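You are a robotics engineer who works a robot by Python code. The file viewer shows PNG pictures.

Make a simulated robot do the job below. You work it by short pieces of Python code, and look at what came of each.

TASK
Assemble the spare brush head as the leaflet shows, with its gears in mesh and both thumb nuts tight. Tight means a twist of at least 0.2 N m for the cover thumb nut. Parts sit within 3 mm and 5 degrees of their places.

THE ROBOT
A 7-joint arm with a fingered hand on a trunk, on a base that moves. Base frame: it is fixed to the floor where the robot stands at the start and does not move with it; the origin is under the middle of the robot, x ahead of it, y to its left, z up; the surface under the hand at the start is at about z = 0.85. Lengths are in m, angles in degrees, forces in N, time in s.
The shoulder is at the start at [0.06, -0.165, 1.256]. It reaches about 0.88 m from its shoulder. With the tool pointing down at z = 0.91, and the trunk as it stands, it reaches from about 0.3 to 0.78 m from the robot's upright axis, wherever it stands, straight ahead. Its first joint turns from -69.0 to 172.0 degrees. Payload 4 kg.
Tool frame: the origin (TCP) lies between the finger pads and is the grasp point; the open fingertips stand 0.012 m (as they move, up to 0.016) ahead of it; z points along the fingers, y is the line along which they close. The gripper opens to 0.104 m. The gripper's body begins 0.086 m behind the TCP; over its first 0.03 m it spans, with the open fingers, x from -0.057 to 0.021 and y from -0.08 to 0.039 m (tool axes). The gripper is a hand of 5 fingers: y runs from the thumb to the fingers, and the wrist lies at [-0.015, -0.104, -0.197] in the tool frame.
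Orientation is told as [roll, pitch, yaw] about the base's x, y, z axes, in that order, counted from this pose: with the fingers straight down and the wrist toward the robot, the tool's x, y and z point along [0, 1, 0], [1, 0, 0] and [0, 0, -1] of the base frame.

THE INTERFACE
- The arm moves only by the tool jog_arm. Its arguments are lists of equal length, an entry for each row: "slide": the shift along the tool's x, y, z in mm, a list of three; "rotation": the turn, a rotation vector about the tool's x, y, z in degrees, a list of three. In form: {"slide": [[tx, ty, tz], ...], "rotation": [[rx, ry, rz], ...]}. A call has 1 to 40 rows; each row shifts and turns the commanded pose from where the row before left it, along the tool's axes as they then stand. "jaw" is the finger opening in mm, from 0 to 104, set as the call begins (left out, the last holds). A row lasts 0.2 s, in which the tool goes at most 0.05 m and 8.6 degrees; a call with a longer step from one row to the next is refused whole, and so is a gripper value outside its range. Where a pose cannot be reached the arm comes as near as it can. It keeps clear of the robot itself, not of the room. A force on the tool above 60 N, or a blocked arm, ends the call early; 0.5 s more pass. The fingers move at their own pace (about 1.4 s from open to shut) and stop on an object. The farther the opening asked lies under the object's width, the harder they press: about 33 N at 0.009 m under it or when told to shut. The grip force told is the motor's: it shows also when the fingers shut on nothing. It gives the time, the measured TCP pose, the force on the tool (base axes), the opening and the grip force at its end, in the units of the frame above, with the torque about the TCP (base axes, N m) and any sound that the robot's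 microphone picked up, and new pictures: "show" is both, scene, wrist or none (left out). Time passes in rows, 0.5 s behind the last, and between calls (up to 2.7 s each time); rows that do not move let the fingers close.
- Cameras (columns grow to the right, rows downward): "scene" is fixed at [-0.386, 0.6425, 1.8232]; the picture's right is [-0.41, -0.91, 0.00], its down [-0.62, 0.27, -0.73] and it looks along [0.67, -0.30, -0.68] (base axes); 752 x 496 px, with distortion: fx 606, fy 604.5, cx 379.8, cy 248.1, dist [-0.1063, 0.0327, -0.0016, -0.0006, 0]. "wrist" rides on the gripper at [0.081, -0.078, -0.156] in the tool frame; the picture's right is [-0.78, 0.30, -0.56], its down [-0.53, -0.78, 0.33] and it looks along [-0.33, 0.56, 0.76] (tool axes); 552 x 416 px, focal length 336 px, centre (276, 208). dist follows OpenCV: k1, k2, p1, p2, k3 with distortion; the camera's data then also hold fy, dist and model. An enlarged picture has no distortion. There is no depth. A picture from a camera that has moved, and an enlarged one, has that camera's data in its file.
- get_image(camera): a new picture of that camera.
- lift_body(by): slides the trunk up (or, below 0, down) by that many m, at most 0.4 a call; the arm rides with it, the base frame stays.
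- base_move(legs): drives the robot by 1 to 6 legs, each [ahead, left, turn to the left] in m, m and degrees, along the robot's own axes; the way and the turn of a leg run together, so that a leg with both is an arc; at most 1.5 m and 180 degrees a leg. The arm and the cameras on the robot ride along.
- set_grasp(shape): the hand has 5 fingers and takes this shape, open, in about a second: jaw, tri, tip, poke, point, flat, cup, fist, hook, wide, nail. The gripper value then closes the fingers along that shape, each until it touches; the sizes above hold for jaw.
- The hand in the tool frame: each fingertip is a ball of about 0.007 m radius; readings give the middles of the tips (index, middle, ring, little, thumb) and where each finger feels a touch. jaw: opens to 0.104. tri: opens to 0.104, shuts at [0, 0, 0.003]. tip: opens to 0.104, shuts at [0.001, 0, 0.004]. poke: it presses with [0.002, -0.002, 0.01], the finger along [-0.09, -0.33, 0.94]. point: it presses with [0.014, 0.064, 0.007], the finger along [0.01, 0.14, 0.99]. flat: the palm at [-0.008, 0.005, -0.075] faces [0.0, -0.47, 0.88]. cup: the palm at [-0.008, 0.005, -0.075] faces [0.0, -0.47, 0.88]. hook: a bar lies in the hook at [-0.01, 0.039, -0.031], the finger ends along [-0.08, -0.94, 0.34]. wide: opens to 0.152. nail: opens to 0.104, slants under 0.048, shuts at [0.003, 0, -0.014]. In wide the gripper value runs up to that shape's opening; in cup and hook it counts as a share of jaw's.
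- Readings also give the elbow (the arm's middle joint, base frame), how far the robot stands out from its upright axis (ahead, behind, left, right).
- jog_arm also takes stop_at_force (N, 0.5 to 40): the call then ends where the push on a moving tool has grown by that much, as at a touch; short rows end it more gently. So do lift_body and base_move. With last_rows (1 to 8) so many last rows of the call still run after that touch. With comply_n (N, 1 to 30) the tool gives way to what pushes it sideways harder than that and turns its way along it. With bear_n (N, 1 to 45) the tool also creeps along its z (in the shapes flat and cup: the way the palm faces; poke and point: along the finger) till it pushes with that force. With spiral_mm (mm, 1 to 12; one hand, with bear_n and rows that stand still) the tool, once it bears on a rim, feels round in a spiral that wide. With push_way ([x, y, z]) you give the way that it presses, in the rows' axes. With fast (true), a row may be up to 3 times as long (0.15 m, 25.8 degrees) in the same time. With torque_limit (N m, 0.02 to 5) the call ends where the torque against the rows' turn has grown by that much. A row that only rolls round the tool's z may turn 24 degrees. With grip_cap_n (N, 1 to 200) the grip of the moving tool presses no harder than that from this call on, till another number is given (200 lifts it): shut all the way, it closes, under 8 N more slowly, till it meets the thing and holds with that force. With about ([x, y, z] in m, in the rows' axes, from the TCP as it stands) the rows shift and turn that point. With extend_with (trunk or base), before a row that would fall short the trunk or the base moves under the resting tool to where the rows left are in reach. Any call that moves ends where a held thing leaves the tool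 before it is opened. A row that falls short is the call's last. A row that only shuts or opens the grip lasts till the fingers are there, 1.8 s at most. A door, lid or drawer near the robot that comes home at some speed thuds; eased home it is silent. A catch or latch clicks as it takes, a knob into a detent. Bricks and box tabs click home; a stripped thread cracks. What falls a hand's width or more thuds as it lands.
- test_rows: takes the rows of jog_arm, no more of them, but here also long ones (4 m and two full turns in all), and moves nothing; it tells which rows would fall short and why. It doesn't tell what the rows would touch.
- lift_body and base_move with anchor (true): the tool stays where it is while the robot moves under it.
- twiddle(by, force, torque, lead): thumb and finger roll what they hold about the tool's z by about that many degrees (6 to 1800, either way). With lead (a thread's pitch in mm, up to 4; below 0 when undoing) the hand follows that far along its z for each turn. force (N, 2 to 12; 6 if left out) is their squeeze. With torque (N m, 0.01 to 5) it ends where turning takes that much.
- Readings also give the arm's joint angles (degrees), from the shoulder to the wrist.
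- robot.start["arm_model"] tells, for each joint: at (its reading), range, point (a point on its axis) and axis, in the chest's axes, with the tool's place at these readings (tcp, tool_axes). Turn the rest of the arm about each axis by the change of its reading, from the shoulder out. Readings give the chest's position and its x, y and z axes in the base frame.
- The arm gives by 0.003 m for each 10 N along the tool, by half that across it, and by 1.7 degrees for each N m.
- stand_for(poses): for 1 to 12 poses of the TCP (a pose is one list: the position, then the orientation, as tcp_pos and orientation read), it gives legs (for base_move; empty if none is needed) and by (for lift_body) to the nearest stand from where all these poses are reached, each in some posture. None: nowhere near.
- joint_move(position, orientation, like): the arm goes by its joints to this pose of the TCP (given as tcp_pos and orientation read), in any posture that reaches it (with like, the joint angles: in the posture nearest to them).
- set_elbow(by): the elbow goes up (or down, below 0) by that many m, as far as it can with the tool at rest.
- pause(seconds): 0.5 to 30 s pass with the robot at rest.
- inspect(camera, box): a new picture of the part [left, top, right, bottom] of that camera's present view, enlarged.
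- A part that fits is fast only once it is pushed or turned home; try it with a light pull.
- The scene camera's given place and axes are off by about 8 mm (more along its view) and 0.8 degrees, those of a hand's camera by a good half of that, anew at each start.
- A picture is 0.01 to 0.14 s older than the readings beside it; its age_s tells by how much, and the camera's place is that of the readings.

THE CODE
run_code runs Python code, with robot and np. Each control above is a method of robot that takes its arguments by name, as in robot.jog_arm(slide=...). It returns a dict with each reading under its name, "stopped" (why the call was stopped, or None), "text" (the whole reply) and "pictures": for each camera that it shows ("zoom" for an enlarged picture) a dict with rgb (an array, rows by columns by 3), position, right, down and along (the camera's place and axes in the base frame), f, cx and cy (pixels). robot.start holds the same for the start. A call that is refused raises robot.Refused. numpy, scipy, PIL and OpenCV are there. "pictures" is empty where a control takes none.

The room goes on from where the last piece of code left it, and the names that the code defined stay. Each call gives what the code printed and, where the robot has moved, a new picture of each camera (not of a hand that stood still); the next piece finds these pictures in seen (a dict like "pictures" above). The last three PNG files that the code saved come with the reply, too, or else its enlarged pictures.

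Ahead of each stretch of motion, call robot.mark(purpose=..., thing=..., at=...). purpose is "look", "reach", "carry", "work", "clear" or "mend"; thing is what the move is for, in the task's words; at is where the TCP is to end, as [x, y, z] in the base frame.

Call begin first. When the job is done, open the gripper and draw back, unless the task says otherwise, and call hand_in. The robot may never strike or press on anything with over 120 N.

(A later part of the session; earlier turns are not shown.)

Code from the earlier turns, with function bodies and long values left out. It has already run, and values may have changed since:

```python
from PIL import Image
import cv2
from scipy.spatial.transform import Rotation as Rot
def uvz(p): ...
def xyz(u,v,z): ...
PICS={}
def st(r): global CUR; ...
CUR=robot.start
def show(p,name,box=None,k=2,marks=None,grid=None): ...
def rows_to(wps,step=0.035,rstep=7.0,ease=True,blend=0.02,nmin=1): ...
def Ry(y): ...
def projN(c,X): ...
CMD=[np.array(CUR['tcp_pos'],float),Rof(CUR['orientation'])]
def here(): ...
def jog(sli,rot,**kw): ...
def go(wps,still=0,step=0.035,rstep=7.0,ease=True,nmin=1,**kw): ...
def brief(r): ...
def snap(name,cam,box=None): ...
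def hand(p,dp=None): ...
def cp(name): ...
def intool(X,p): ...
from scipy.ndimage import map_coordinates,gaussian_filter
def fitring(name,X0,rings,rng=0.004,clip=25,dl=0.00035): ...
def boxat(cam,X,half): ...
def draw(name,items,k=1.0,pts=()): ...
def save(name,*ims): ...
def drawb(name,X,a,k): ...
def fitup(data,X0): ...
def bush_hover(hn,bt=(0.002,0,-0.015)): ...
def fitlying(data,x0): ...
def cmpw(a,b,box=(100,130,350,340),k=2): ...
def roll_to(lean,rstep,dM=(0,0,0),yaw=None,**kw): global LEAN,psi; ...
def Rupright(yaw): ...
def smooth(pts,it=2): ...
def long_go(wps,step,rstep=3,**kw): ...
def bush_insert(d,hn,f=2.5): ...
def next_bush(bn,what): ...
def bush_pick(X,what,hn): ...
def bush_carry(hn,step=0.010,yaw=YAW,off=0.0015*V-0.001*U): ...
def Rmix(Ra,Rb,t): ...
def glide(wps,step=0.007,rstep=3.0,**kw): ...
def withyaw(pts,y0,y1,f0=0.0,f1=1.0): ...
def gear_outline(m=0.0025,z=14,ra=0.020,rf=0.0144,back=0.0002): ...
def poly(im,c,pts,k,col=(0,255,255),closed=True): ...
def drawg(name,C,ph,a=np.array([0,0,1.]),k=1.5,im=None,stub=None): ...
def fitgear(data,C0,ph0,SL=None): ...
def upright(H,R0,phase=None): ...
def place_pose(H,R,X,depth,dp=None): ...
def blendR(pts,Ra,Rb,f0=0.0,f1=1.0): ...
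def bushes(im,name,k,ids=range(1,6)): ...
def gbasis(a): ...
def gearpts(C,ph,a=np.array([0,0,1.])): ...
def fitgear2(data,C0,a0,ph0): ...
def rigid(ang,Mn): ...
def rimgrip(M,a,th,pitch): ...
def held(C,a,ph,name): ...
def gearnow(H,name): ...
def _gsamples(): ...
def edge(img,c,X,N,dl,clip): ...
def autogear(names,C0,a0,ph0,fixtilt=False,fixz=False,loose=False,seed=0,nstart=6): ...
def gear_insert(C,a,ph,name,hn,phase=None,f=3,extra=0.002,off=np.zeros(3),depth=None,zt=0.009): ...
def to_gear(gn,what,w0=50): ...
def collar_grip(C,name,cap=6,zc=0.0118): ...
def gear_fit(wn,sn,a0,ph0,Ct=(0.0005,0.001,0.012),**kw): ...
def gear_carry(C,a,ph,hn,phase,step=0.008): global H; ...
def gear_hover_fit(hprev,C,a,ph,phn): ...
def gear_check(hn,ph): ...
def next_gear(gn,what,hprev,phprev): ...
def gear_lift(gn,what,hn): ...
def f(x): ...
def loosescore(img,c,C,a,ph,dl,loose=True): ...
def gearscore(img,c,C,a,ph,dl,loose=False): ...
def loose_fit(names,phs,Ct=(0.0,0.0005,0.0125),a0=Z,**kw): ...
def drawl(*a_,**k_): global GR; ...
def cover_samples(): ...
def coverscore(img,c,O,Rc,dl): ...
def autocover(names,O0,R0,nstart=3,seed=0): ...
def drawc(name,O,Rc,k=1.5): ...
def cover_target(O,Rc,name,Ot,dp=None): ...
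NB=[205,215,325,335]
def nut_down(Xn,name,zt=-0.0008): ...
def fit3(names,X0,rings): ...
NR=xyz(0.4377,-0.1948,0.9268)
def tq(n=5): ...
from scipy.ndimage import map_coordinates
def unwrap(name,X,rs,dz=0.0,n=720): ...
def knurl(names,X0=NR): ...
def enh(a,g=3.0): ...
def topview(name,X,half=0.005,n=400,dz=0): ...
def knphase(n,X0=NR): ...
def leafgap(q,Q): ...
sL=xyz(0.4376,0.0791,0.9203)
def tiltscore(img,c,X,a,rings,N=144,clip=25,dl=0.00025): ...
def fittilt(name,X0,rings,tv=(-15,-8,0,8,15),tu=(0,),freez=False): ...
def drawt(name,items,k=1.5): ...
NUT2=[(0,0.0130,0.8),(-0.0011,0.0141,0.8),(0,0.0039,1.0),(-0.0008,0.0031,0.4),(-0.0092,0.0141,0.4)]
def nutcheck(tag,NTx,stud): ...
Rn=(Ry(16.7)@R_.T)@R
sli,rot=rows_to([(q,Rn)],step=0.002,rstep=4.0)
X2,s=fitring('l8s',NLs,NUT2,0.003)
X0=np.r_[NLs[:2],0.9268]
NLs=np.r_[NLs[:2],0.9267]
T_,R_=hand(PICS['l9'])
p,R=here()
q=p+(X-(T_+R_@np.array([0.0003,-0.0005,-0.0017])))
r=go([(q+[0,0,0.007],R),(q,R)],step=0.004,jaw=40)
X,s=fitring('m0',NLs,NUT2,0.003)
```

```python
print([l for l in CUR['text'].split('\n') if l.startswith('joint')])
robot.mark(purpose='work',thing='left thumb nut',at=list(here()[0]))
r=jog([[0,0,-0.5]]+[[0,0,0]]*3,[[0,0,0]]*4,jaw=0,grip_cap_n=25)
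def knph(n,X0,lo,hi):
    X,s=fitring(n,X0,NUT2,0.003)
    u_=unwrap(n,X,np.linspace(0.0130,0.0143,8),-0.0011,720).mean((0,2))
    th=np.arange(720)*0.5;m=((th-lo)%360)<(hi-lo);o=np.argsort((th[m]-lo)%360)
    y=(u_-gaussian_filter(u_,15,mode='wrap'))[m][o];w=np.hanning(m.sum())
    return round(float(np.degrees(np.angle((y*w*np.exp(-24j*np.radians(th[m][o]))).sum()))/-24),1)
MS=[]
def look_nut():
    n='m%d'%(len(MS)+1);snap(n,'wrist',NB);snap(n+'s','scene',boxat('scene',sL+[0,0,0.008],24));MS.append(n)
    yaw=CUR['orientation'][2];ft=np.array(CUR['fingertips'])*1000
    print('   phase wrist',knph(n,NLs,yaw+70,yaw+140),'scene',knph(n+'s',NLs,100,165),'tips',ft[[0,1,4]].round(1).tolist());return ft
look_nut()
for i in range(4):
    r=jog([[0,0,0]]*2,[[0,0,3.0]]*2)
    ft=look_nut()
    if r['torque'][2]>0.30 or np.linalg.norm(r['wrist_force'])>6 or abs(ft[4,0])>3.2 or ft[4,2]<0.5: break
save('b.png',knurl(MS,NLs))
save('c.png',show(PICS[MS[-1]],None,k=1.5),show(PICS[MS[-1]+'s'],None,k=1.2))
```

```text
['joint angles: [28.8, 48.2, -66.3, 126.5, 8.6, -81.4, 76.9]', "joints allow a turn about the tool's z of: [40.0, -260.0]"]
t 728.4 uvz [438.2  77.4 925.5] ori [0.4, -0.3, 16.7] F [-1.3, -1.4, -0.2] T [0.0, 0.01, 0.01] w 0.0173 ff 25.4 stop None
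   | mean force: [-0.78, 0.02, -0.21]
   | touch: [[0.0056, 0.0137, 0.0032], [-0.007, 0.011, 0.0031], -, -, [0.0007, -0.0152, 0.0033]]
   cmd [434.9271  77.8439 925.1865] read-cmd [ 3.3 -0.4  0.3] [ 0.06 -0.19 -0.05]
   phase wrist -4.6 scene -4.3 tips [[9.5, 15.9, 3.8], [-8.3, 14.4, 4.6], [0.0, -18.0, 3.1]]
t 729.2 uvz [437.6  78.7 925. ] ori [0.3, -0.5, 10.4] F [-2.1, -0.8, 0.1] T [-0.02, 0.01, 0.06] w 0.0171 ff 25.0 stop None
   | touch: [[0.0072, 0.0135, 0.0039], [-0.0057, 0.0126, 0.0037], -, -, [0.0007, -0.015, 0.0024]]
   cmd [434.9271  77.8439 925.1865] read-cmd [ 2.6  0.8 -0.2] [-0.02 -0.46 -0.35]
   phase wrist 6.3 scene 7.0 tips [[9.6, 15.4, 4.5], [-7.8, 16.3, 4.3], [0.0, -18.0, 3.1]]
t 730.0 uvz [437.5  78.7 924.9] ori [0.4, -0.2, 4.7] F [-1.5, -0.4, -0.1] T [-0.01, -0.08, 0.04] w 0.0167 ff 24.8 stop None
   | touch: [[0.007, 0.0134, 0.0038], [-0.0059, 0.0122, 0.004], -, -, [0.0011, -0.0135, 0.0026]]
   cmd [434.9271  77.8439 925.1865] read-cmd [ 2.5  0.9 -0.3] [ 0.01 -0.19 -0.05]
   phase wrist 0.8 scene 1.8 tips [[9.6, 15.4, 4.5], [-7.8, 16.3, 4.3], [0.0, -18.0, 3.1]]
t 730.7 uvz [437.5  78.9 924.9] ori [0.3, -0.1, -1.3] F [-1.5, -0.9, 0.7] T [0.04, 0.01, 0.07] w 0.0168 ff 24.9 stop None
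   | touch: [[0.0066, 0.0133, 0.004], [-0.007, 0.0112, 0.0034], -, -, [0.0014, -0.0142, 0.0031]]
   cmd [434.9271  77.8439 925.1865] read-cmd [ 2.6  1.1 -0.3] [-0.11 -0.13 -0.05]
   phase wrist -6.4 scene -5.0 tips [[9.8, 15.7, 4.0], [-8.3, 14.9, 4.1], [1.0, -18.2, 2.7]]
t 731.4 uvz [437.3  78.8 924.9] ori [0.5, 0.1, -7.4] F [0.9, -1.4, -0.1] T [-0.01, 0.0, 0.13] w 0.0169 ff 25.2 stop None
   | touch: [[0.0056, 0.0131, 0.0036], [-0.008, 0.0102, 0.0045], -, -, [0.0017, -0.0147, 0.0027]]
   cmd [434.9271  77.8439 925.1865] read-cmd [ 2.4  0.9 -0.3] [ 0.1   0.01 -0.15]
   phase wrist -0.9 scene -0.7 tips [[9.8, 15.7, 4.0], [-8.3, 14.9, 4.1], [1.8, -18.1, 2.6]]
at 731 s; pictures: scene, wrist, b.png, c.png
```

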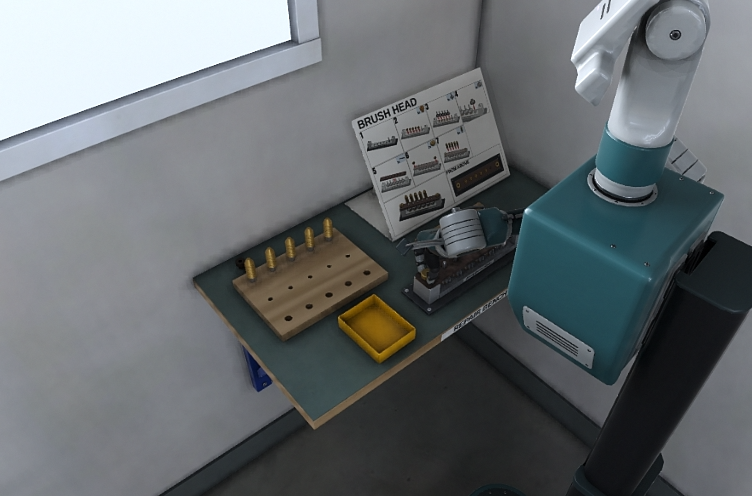

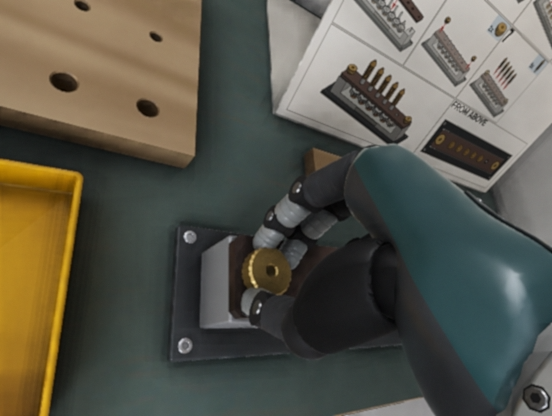

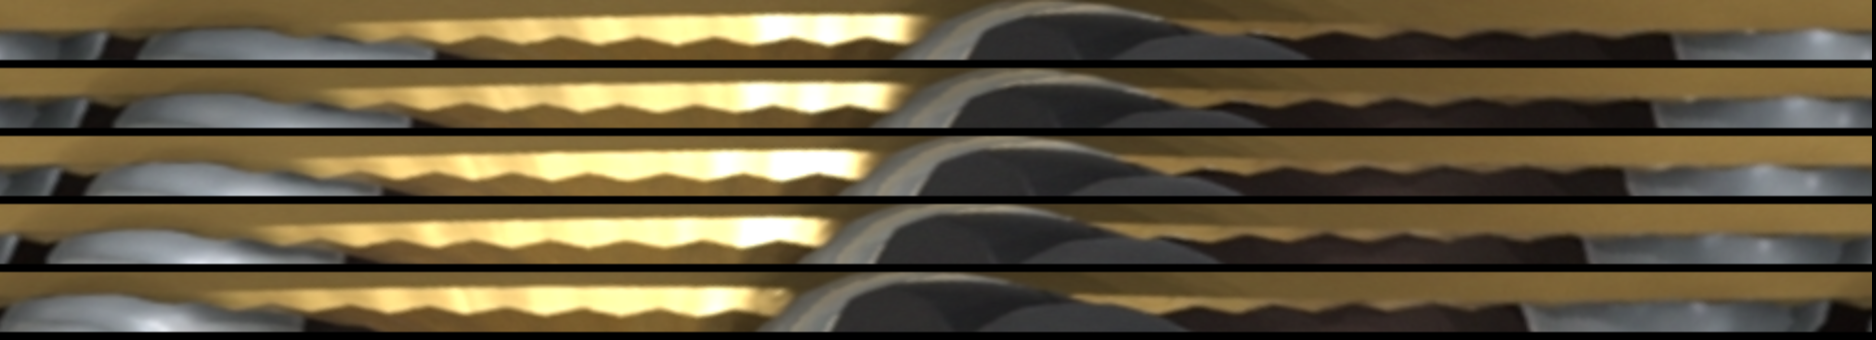

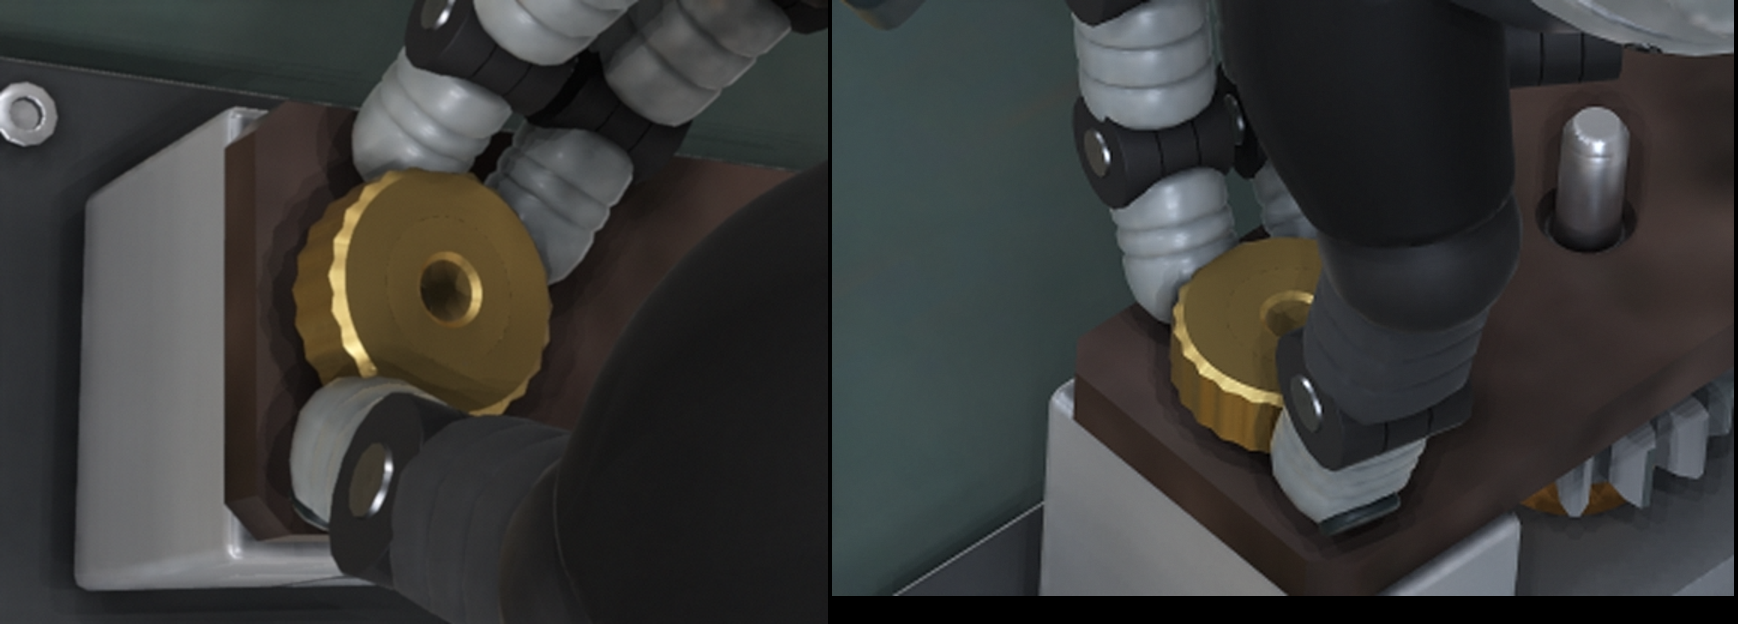

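```python
def room():
    return [l for l in CUR['text'].split('\n') if l.startswith('joint')]
print(room())
for i in range(3):
    t=robot.test_rows(slide=[[0,0,0]]*2,rotation=[[0,0,2.5]]*2)['text'].split('\n')[0]
    if not t.startswith('every'): print(t);break
    r=jog([[-0.15,0,0]]*2,[[0,0,2.5]]*2)
    ft=look_nut();print(room())
    if r['torque'][2]>0.30 or np.linalg.norm(r['wrist_force'])>8 or abs(ft[4,0])>3.5 or ft[4,2]<0.5: break
save('b.png',knurl(MS[4:],NLs))
save('c.png',show(PICS[MS[-1]],None,k=1.5),show(PICS[MS[-1]+'s'],None,k=1.2))
```

```text
['joint angles: [26.7, 38.8, -63.4, 123.7, 3.5, -101.2, 92.5]', "joints allow a turn about the tool's z of: [20.0, -280.0]"]
t 732.1 uvz [437.1  78.6 924.9] ori [0.6, -0.3, -12.4] F [0.6, -0.5, 0.2] T [0.05, -0.03, 0.08] w 0.017 ff 24.6 stop None
   | touch: [[0.0069, 0.0129, 0.0044], [-0.0065, 0.0121, 0.0036], -, -, [0.0014, -0.0145, 0.0034]]
   cmd [434.7994  77.5726 925.1844] read-cmd [ 2.3  1.  -0.3] [ 0.11 -0.44 -0.15]
   phase wrist -1.4 scene -1.1 tips [[9.8, 15.7, 4.0], [-6.8, 15.5, 4.5], [-0.2, -18.6, 3.1]]
['joint angles: [26.2, 36.7, -62.8, 122.8, 2.2, -105.0, 95.3]', "joints allow a turn about the tool's z of: [10.0, -290.0]"]
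t 732.9 uvz [437.1  78.6 924.8] ori [0.2, -0.1, -17.2] F [0.0, 0.3, -0.3] T [0.03, -0.04, 0.12] w 0.0173 ff 25.1 stop None
   | touch: [[0.0086, 0.0121, 0.0045], [-0.0068, 0.0114, 0.0037], -, -, [-0.0002, -0.0137, 0.0031]]
   cmd [434.6485  77.3134 925.1824] read-cmd [ 2.5  1.3 -0.4] [-0.25 -0.18  0.05]
   phase wrist -2.5 scene -1.1 tips [[9.8, 15.7, 4.0], [-6.8, 15.5, 4.5], [-0.5, -18.3, 2.3]]
['joint angles: [26.6, 34.9, -62.5, 121.5, 2.5, -108.6, 98.5]', "joints allow a turn about the tool's z of: [10.0, -290.0]"]
t 733.8 uvz [436.9  77.1 925.3] ori [0.3, 0.1, -22.1] F [-2.5, 0.1, -0.5] T [-0.01, 0.0, 0.09] w 0.0167 ff 25.0 stop None
   | touch: [[0.0078, 0.012, 0.0041], [-0.0078, 0.0095, 0.0027], -, -, [0.0008, -0.014, 0.0035]]
   cmd [434.4756  77.0683 925.1804] read-cmd [2.4 0.  0.1] [-0.09 -0.04  0.15]
   phase wrist -7.0 scene -7.4 tips [[9.8, 15.7, 4.0], [-10.3, 13.2, 2.3], [0.3, -18.2, 3.2]]
['joint angles: [26.1, 33.0, -61.2, 120.3, 2.2, -111.8, 101.1]', "joints allow a turn about the tool's z of: [0.0, -300.0]"]
at 734 s; pictures: scene, wrist, b.png, c.png
```

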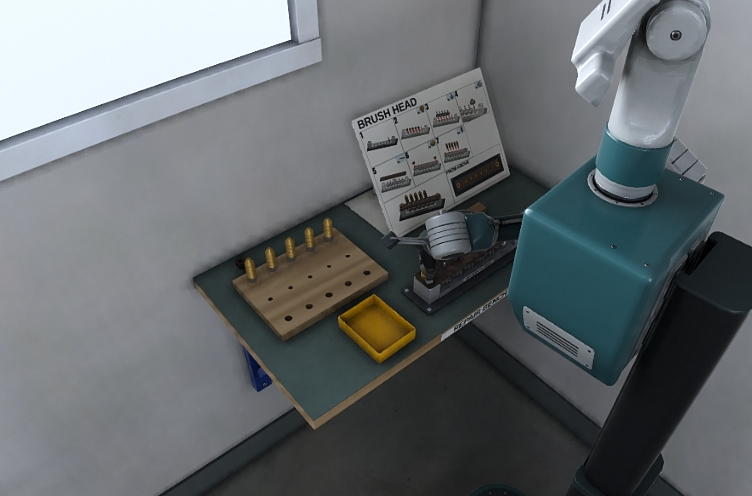

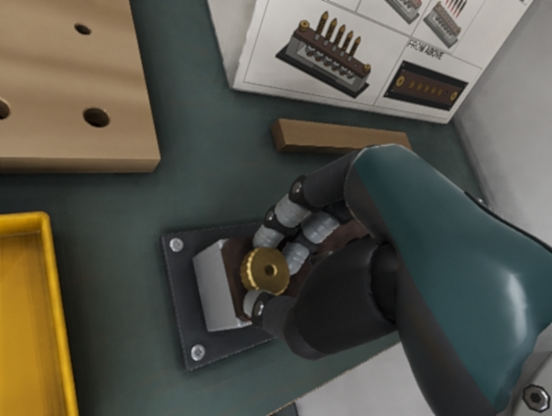

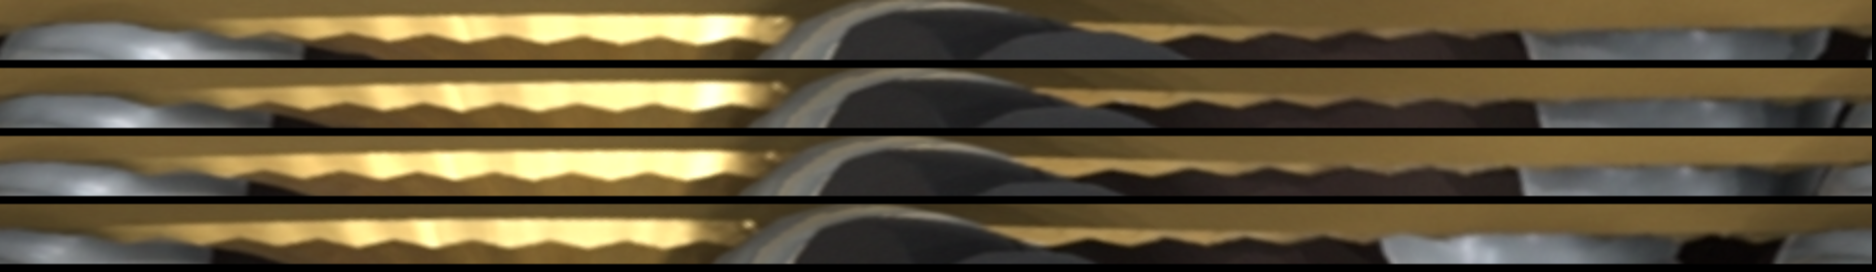

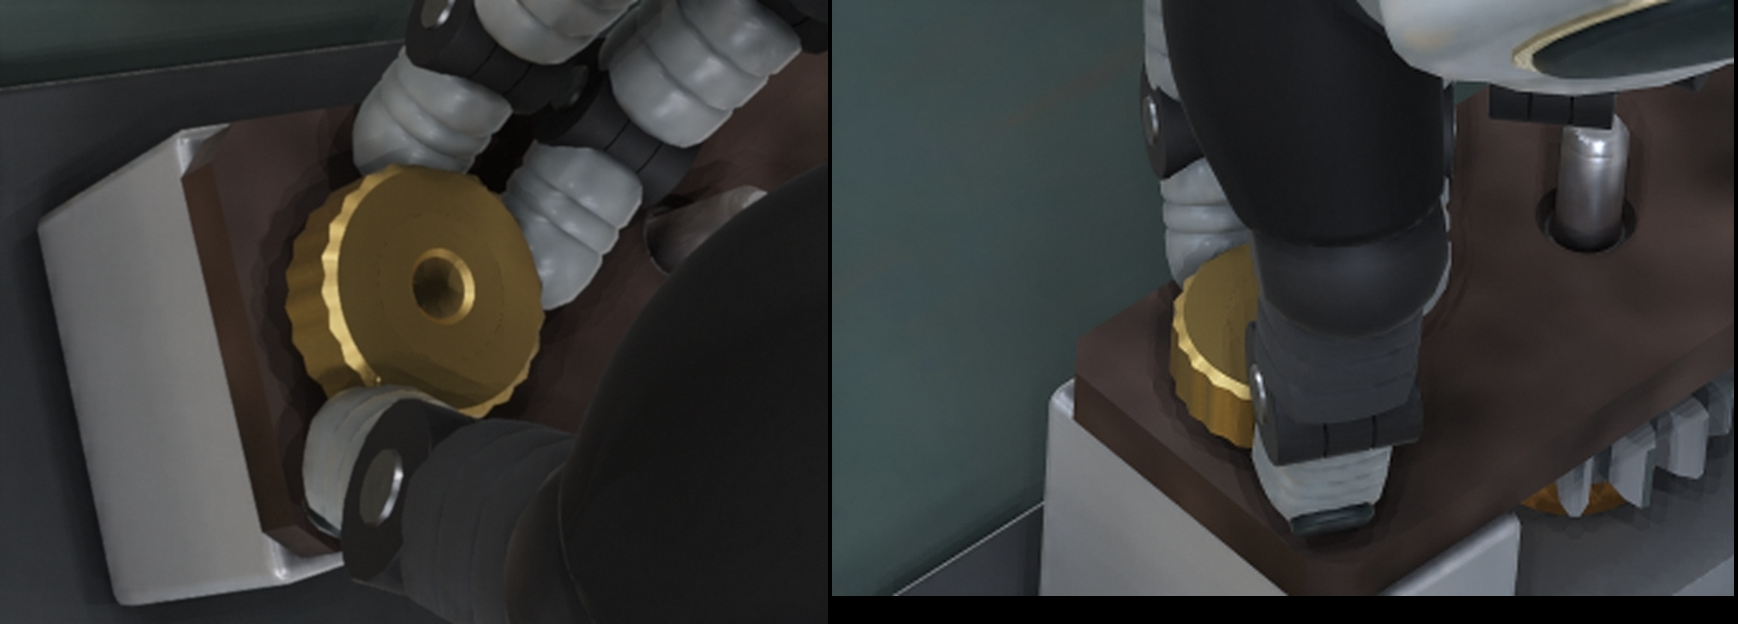

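```python
p,R=here()
q=xyz(0.4351,0.0776,0.9252)
Rn=Rot.from_rotvec([0,0,np.radians(50)]).as_matrix()@R
sli,rot=rows_to([(q,Rn)],rstep=8)
print(robot.test_rows(slide=sli,rotation=rot)['text'].split('\n')[0])
r=jog([[0,0,0]]*2+sli,[[0,0,0]]*2+rot,jaw=38)
snap('m_','wrist',NB);X,s=fitring('m_',NLs,NUT2,0.003);e=intool(X,PICS['m_'])*1000;print(e,s)
d=np.clip([e[0]-0.3,e[1]+0.5,e[2]+1.5],-1.5,1.5)*0.6
r=jog([list(d)]+[[0,0,0]]*3,[[0,0,0]]*4,jaw=0,grip_cap_n=33)
k0=len(MS);look_nut()
for i in range(5):
    r=jog([[0,0,0]]*2,[[0,0,3.0]]*2)
    ft=look_nut()
    if r['torque'][2]>0.30 or np.linalg.norm(r['wrist_force'])>8 or abs(ft[4,0])>3.5 or ft[4,2]<0.5: break
save('b.png',knurl(MS[k0:],NLs))
save('c.png',show(PICS[MS[-1]],None,k=1.5),show(PICS[MS[-1]+'s'],None,k=1.2))
```

```text
every row is in reach
t 737.0 uvz [439.4  79.5 926.3] ori [-0.1, 0.0, 27.5] F [0.7, 0.8, 0.7] T [-0.01, -0.01, -0.02] w 0.0379 ff 0.0 stop None
   cmd [435.1  77.6 925.2] read-cmd [4.3 1.9 1.1] [-0.33 -0.37 -0.25]
[ 1.0001 -1.5566 -1.3324] 74.61643981933594
t 739.0 uvz [437.9  79.2 924.9] ori [0.0, 0.1, 27.3] F [-1.5, 0.7, 0.3] T [0.01, 0.0, -0.02] w 0.0177 ff 26.0 stop None
   | mean force: [-0.92, -0.2, -0.09]
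   | touch: [[0.0083, 0.0123, 0.005], [-0.007, 0.0112, 0.0031], -, -, [0.0005, -0.0136, 0.0033]]
   cmd [434.3969  77.8914 925.1041] read-cmd [ 3.5  1.3 -0.2] [-0.29 -0.24 -0.45]
   phase wrist -6.3 scene -5.9 tips [[9.5, 15.5, 4.1], [-10.8, 14.4, 2.6], [0.4, -17.9, 3.0]]
t 739.9 uvz [437.4  78.8 924.6] ori [0.2, 0.1, 21.5] F [-1.8, -0.5, -0.6] T [0.01, -0.03, -0.03] w 0.0152 ff 33.4 stop None
   | touch: [[0.0115, 0.0101, 0.0032], [-0.0082, 0.0124, 0.0023], -, -, [-0.0011, -0.013, 0.0018]]
   cmd [434.3969  77.8914 925.1041] read-cmd [ 3.   0.9 -0.5] [-0.1  -0.16 -0.25]
   phase wrist -6.1 scene -5.7 tips [[13.7, 12.7, 2.7], [-10.8, 14.4, 2.6], [-0.5, -16.6, 2.1]]
t 740.9 uvz [436.6  78.5 925.4] ori [0.5, 0.1, 15.5] F [-1.6, 0.3, 0.3] T [-0.03, -0.01, 0.05] w 0.0144 ff 24.6 stop None
   | touch: [[0.0097, 0.0098, 0.0039], [-0.0061, 0.012, 0.0034], -, -, [-0.0013, -0.0123, 0.0019]]
   cmd [434.3969  77.8914 925.1041] read-cmd [2.2 0.6 0.3] [ 0.21 -0.1  -0.25]
   phase wrist -6.6 scene -6.2 tips [[12.4, 13.5, 4.0], [-7.1, 15.8, 2.6], [-0.5, -16.6, 2.1]]
t 741.8 uvz [437.6  78.9 925.7] ori [0.1, 0.1, 10.0] F [1.2, 2.1, -0.5] T [0.08, 0.01, 0.2] w 0.0167 ff 33.0 stop None
   | touch: [[0.0038, 0.0137, 0.0041], [-0.0069, 0.0111, 0.0032], -, -, [0.0014, -0.0128, 0.0027]]
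   cmd [434.3969  77.8914 925.1041] read-cmd [3.2 1.  0.6] [-0.16 -0.21  0.25]
   phase wrist 2.5 scene 3.3 tips [[5.0, 15.4, 4.5], [-10.6, 13.5, 3.4], [2.4, -18.3, 2.9]]
t 742.8 uvz [437.7  79.  925.6] ori [0.5, 0.3, 3.9] F [1.9, 0.4, 1.7] T [-0.02, -0.03, 0.11] w 0.0167 ff 32.7 stop None
   | touch: [[0.0033, 0.0137, 0.0047], [-0.0062, 0.0114, 0.0033], -, -, [0.0005, -0.0146, 0.0027]]
   cmd [434.3969  77.8914 925.1041] read-cmd [3.3 1.1 0.5] [0.23 0.   0.15]
   phase wrist 2.6 scene 3.6 tips [[4.9, 17.1, 3.8], [-8.5, 15.1, 2.8], [0.8, -18.4, 2.9]]
t 743.5 uvz [437.7  78.3 925.7] ori [-0.2, 0.0, -2.4] F [1.3, -1.3, -0.2] T [0.01, 0.03, 0.06] w 0.0168 ff 33.2 stop None
   | touch: [[0.0037, 0.0126, 0.0038], [-0.0053, 0.0123, 0.0029], -, -, [-0.0009, -0.0141, 0.0034]]
   cmd [434.3969  77.8914 925.1041] read-cmd [3.3 0.4 0.6] [-0.45 -0.32 -0.15]
   phase wrist 3.3 scene 4.1 tips [[4.9, 17.1, 3.8], [-7.1, 15.1, 3.3], [-1.2, -17.3, 2.6]]
at 743 s; pictures: scene, wrist, b.png, c.png
```

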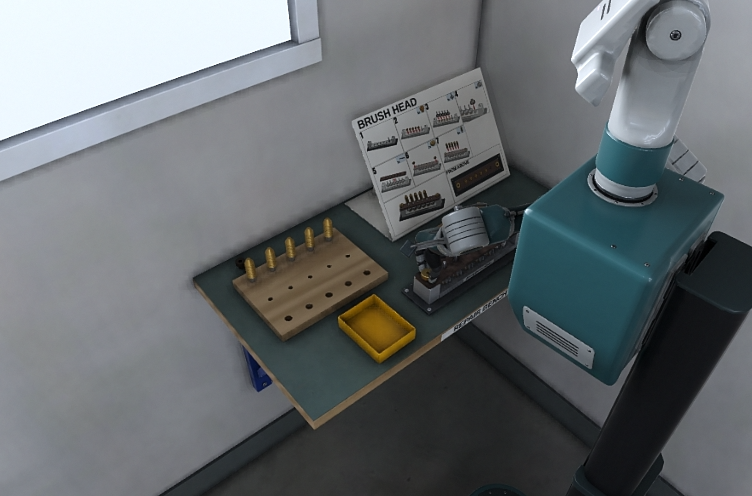

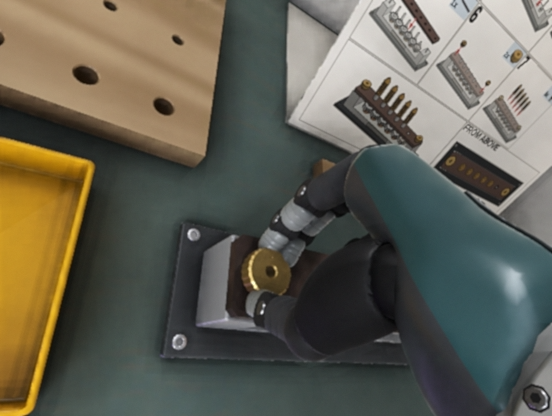

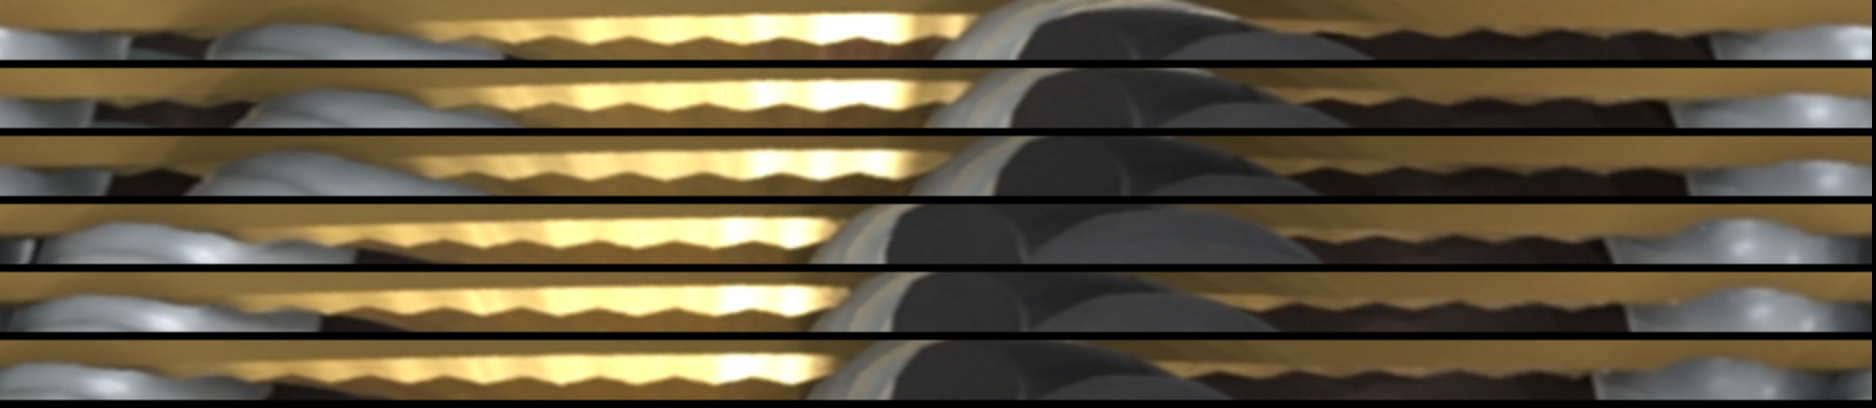

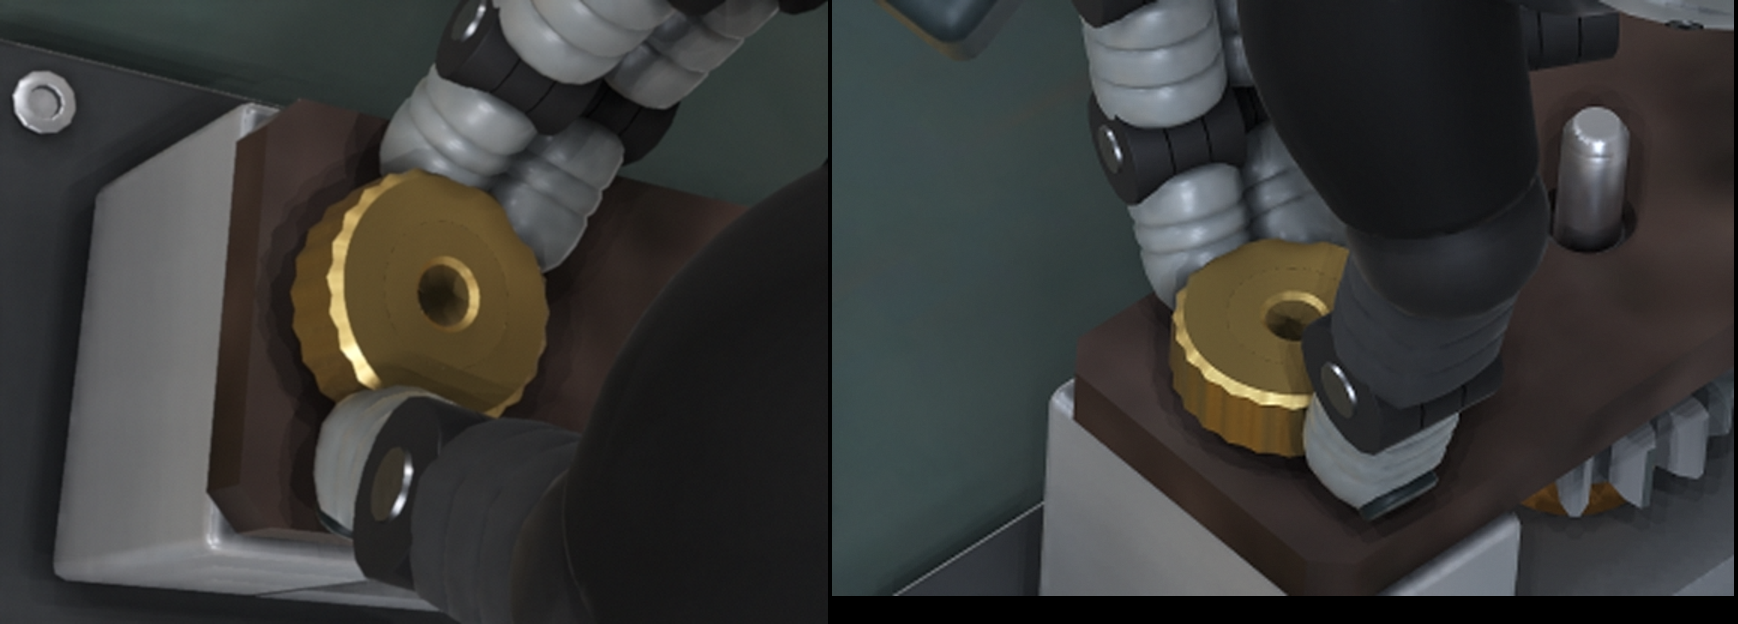

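```python
def side(n,X0,N=1440):
    X,s=fitring(n,X0,NUT2,0.003);c=cp(n);img=PICS[n]['rgb'].astype(np.float32)
    th=np.radians(np.arange(N)*360/N);out=[]
    for dz in np.linspace(-0.002,-0.0085,24):
        pts=projN(c,X+np.c_[0.0139*np.cos(th),0.0139*np.sin(th),0*th+dz])
        out.append(np.stack([map_coordinates(img[...,k],[pts[:,1],pts[:,0]],order=1) for k in range(3)],-1))
    return np.array(out)
def strip(names,X0,lo=90,hi=220):
    rows=[]
    for n in names:
        a=side(n,X0)[:,lo*4:hi*4].mean(2);m=gaussian_filter(a,(0,14));y=(a/m-1)
        y=gaussian_filter(y,(5,0.7));rows+= [np.clip(128+y*900,0,255),np.zeros((3,y.shape[1]))]
    return cv2.resize(np.vstack(rows).astype(np.uint8),None,fx=3.4,fy=2.2)
Image.fromarray(strip(['n4s','n5s','t2s','t3s','t4s','t5s','t6s','u6s'],NR)).save('a.png')
Image.fromarray(strip(['l9s']+[m+'s' for m in MS],NLs)).save('b.png')
print(MS)
```

```text
['m1', 'm2', 'm3', 'm4', 'm5', 'm6', 'm7', 'm8', 'm9', 'm10', 'm11', 'm12', 'm13', 'm14']
at 743 s; pictures: a.png, b.png
```

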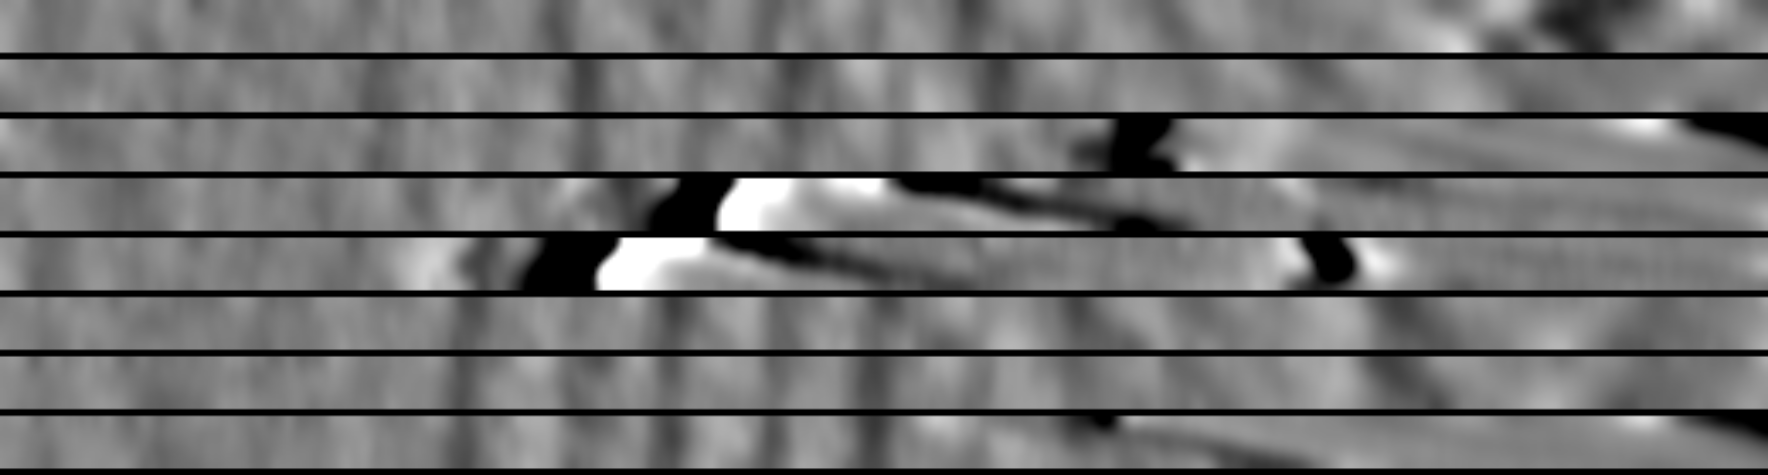

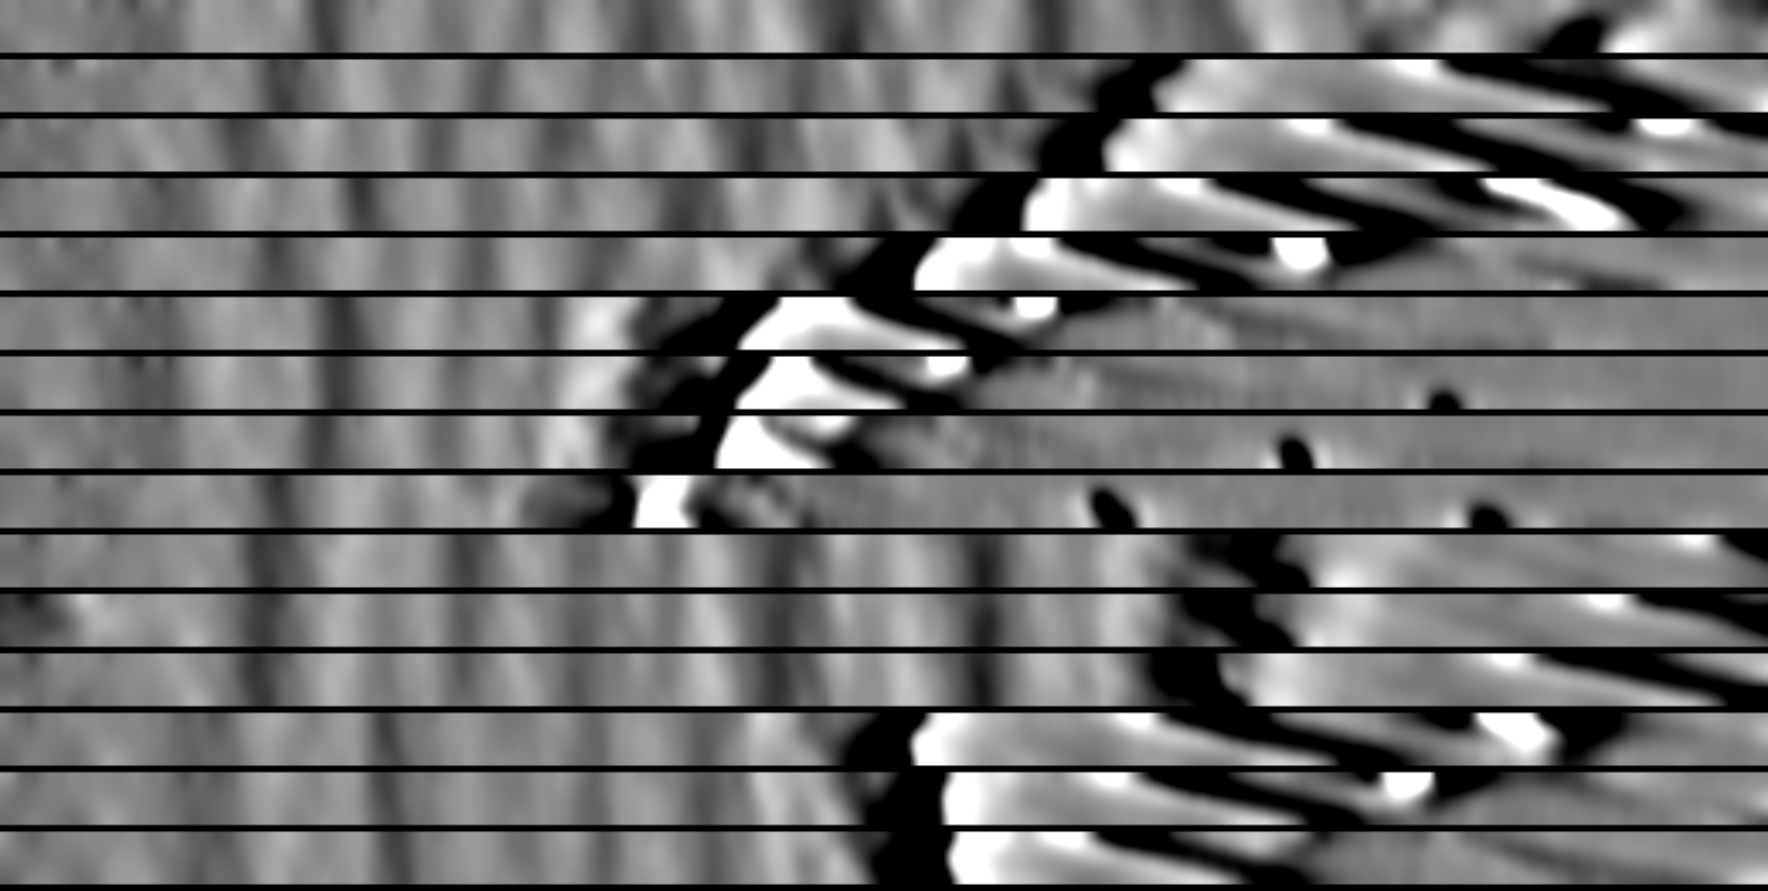

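```python
k0=len(MS)-1
for i in range(3):
    r=jog([[0,0,0]]*2,[[0,0,3.0]]*2)
    ft=look_nut()
    if r['torque'][2]>0.30 or np.linalg.norm(r['wrist_force'])>8 or abs(ft[4,0])>4.5 or ft[4,2]<0.5: break
print(room())
save('b.png',knurl(MS[k0:],NLs))
save('c.png',show(PICS[MS[-1]],None,k=1.5),show(PICS[MS[-1]+'s'],None,k=1.2))
```

```text
t 744.5 uvz [436.5  77.6 925.2] ori [0.0, 0.2, -8.5] F [-1.4, -1.4, 0.0] T [0.0, -0.04, -0.04] w 0.0153 ff 33.2 stop None
   | touch: [[0.0108, 0.0123, 0.003], [-0.0083, 0.0085, 0.0022], -, -, [-0.0009, -0.0121, 0.0026]]
   cmd [434.3969  77.8914 925.1041] read-cmd [ 2.1 -0.3  0.1] [-0.22 -0.13 -0.25]
   phase wrist 4.5 scene 4.8 tips [[13.0, 14.9, 3.9], [-11.6, 12.3, 2.3], [-2.2, -17.0, 1.6]]
t 745.3 uvz [437.7  79.7 925.3] ori [0.0, 0.1, -13.9] F [-4.0, 1.2, 0.6] T [0.03, -0.08, 0.19] w 0.0151 ff 33.5 stop None
   | touch: [[0.0064, 0.0142, 0.0039], [-0.0102, 0.0114, 0.0031], -, -, [-0.0025, -0.0105, 0.002]]
   cmd [434.3969  77.8914 925.1041] read-cmd [3.3 1.8 0.2] [-0.22 -0.23  0.35]
   phase wrist 0.5 scene 1.8 tips [[9.4, 15.6, 4.5], [-12.8, 14.3, 2.4], [-4.8, -15.9, 2.1]]
['joint angles: [26.8, 35.8, -62.8, 122.1, 3.0, -106.6, 96.2]', "joints allow a turn about the tool's z of: [10.0, -290.0]"]
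at 745 s; pictures: scene, wrist, b.png, c.png
```

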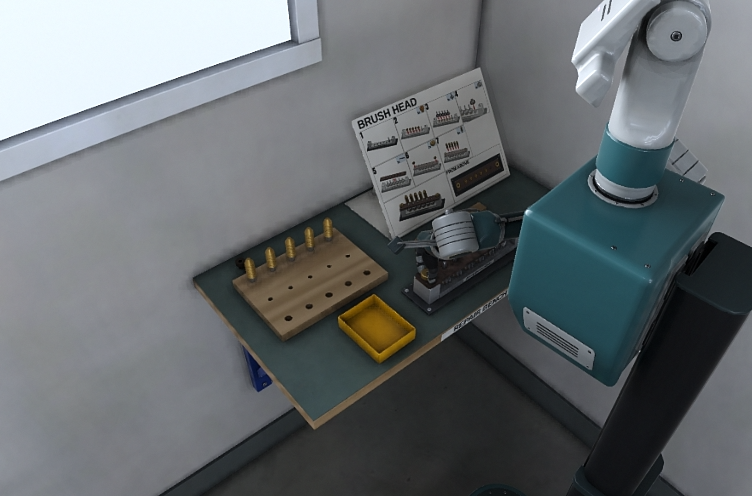

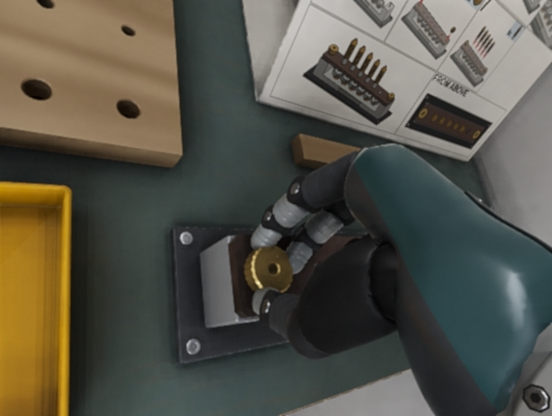

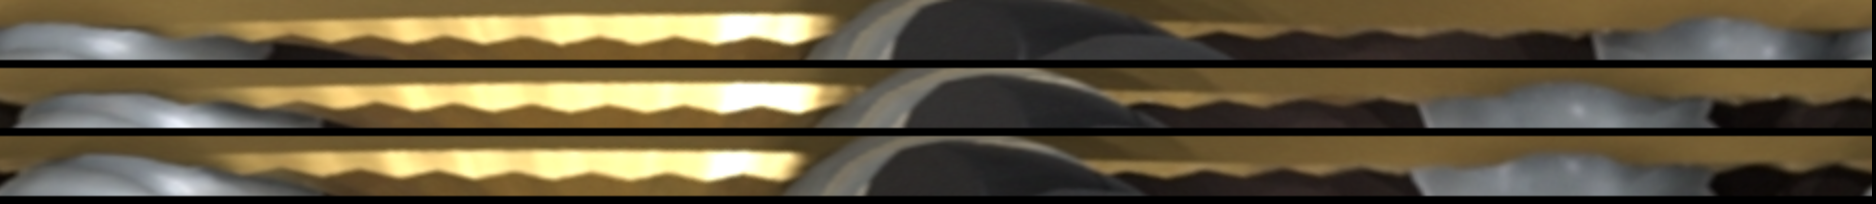

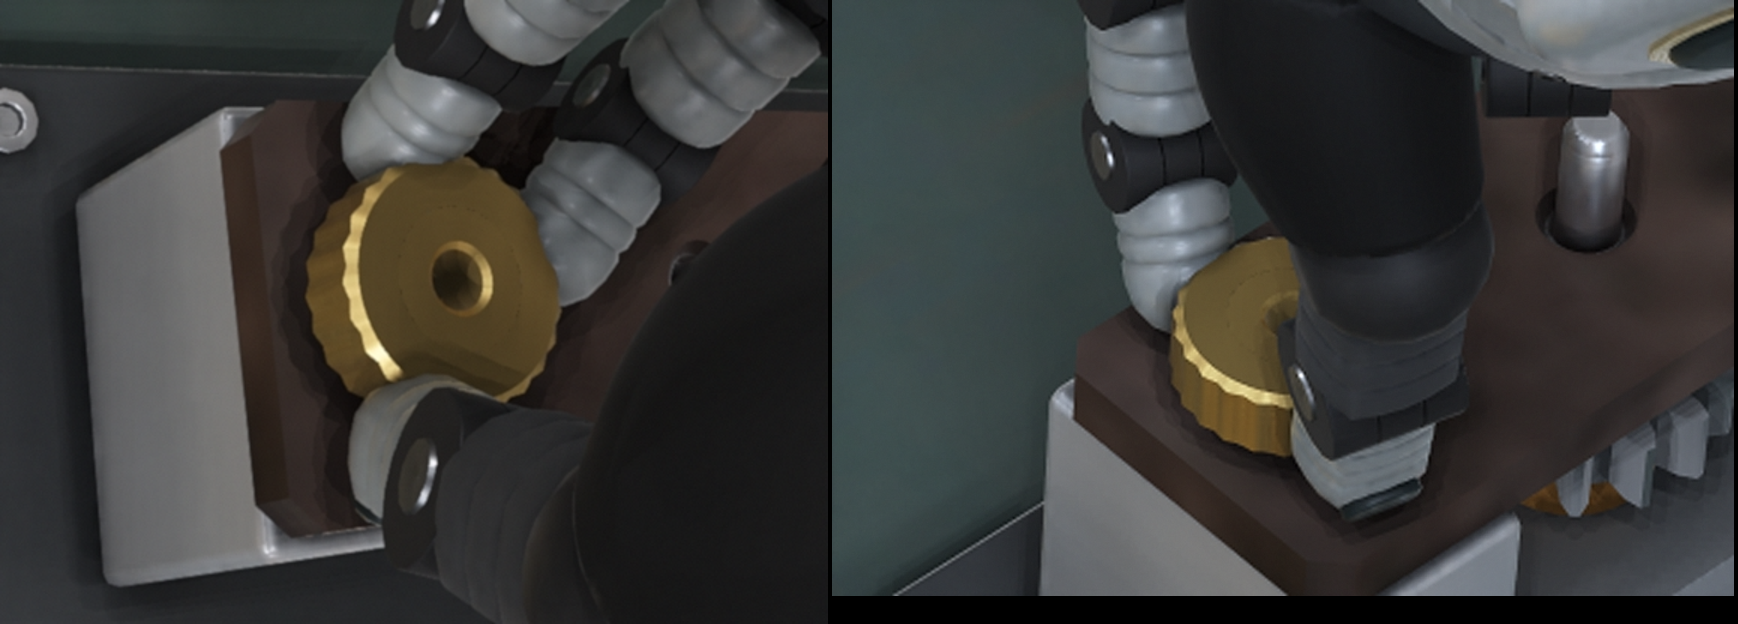

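```python
k0=len(MS)-1
for i in range(2):
    r=jog([[0,0,0]]*2,[[0,0,2.2]]*2)
    ft=look_nut()
    if r['torque'][2]>0.32 or np.linalg.norm(r['wrist_force'])>9 or abs(ft[4,0])>7.5 or ft[4,2]<0.0: break
print(room())
save('b.png',knurl(MS[k0:],NLs))
save('c.png',show(PICS[MS[-1]],None,k=1.5),show(PICS[MS[-1]+'s'],None,k=1.2))
```

```text
t 745.9 uvz [434.8  76.5 925.7] ori [0.1, 0.3, -18.6] F [-1.8, -2.8, -1.0] T [0.0, -0.05, 0.12] w 0.0151 ff 32.7 stop None
   | touch: [[0.0083, 0.0144, 0.0033], [-0.0059, 0.0109, 0.003], -, -, [-0.0007, -0.0124, 0.0023]]
   cmd [434.3969  77.8914 925.1041] read-cmd [ 0.4 -1.4  0.6] [-0.05 -0.08  0.05]
   phase wrist -1.2 scene -0.9 tips [[9.1, 16.6, 3.8], [-9.2, 14.4, 3.2], [-1.7, -15.6, 1.3]]
t 746.7 uvz [435.   76.8 925.5] ori [0.0, 0.4, -23.1] F [-3.8, -5.6, -0.6] T [0.01, -0.05, 0.13] w 0.015 ff 32.7 stop None
   | touch: [[0.0086, 0.0125, 0.0047], [-0.0077, 0.0097, 0.0022], -, -, [-0.0019, -0.0122, 0.0021]]
   cmd [434.3969  77.8914 925.1041] read-cmd [ 0.6 -1.1  0.4] [-0.09  0.04 -0.05]
   phase wrist -1.5 scene -1.6 tips [[9.6, 16.8, 4.3], [-11.2, 13.2, 1.9], [-2.4, -16.5, 2.5]]
['joint angles: [25.8, 32.3, -60.5, 119.9, 2.1, -112.7, 101.1]', "joints allow a turn about the tool's z of: [0.0, -300.0]"]
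at 747 s; pictures: scene, wrist, b.png, c.png
```

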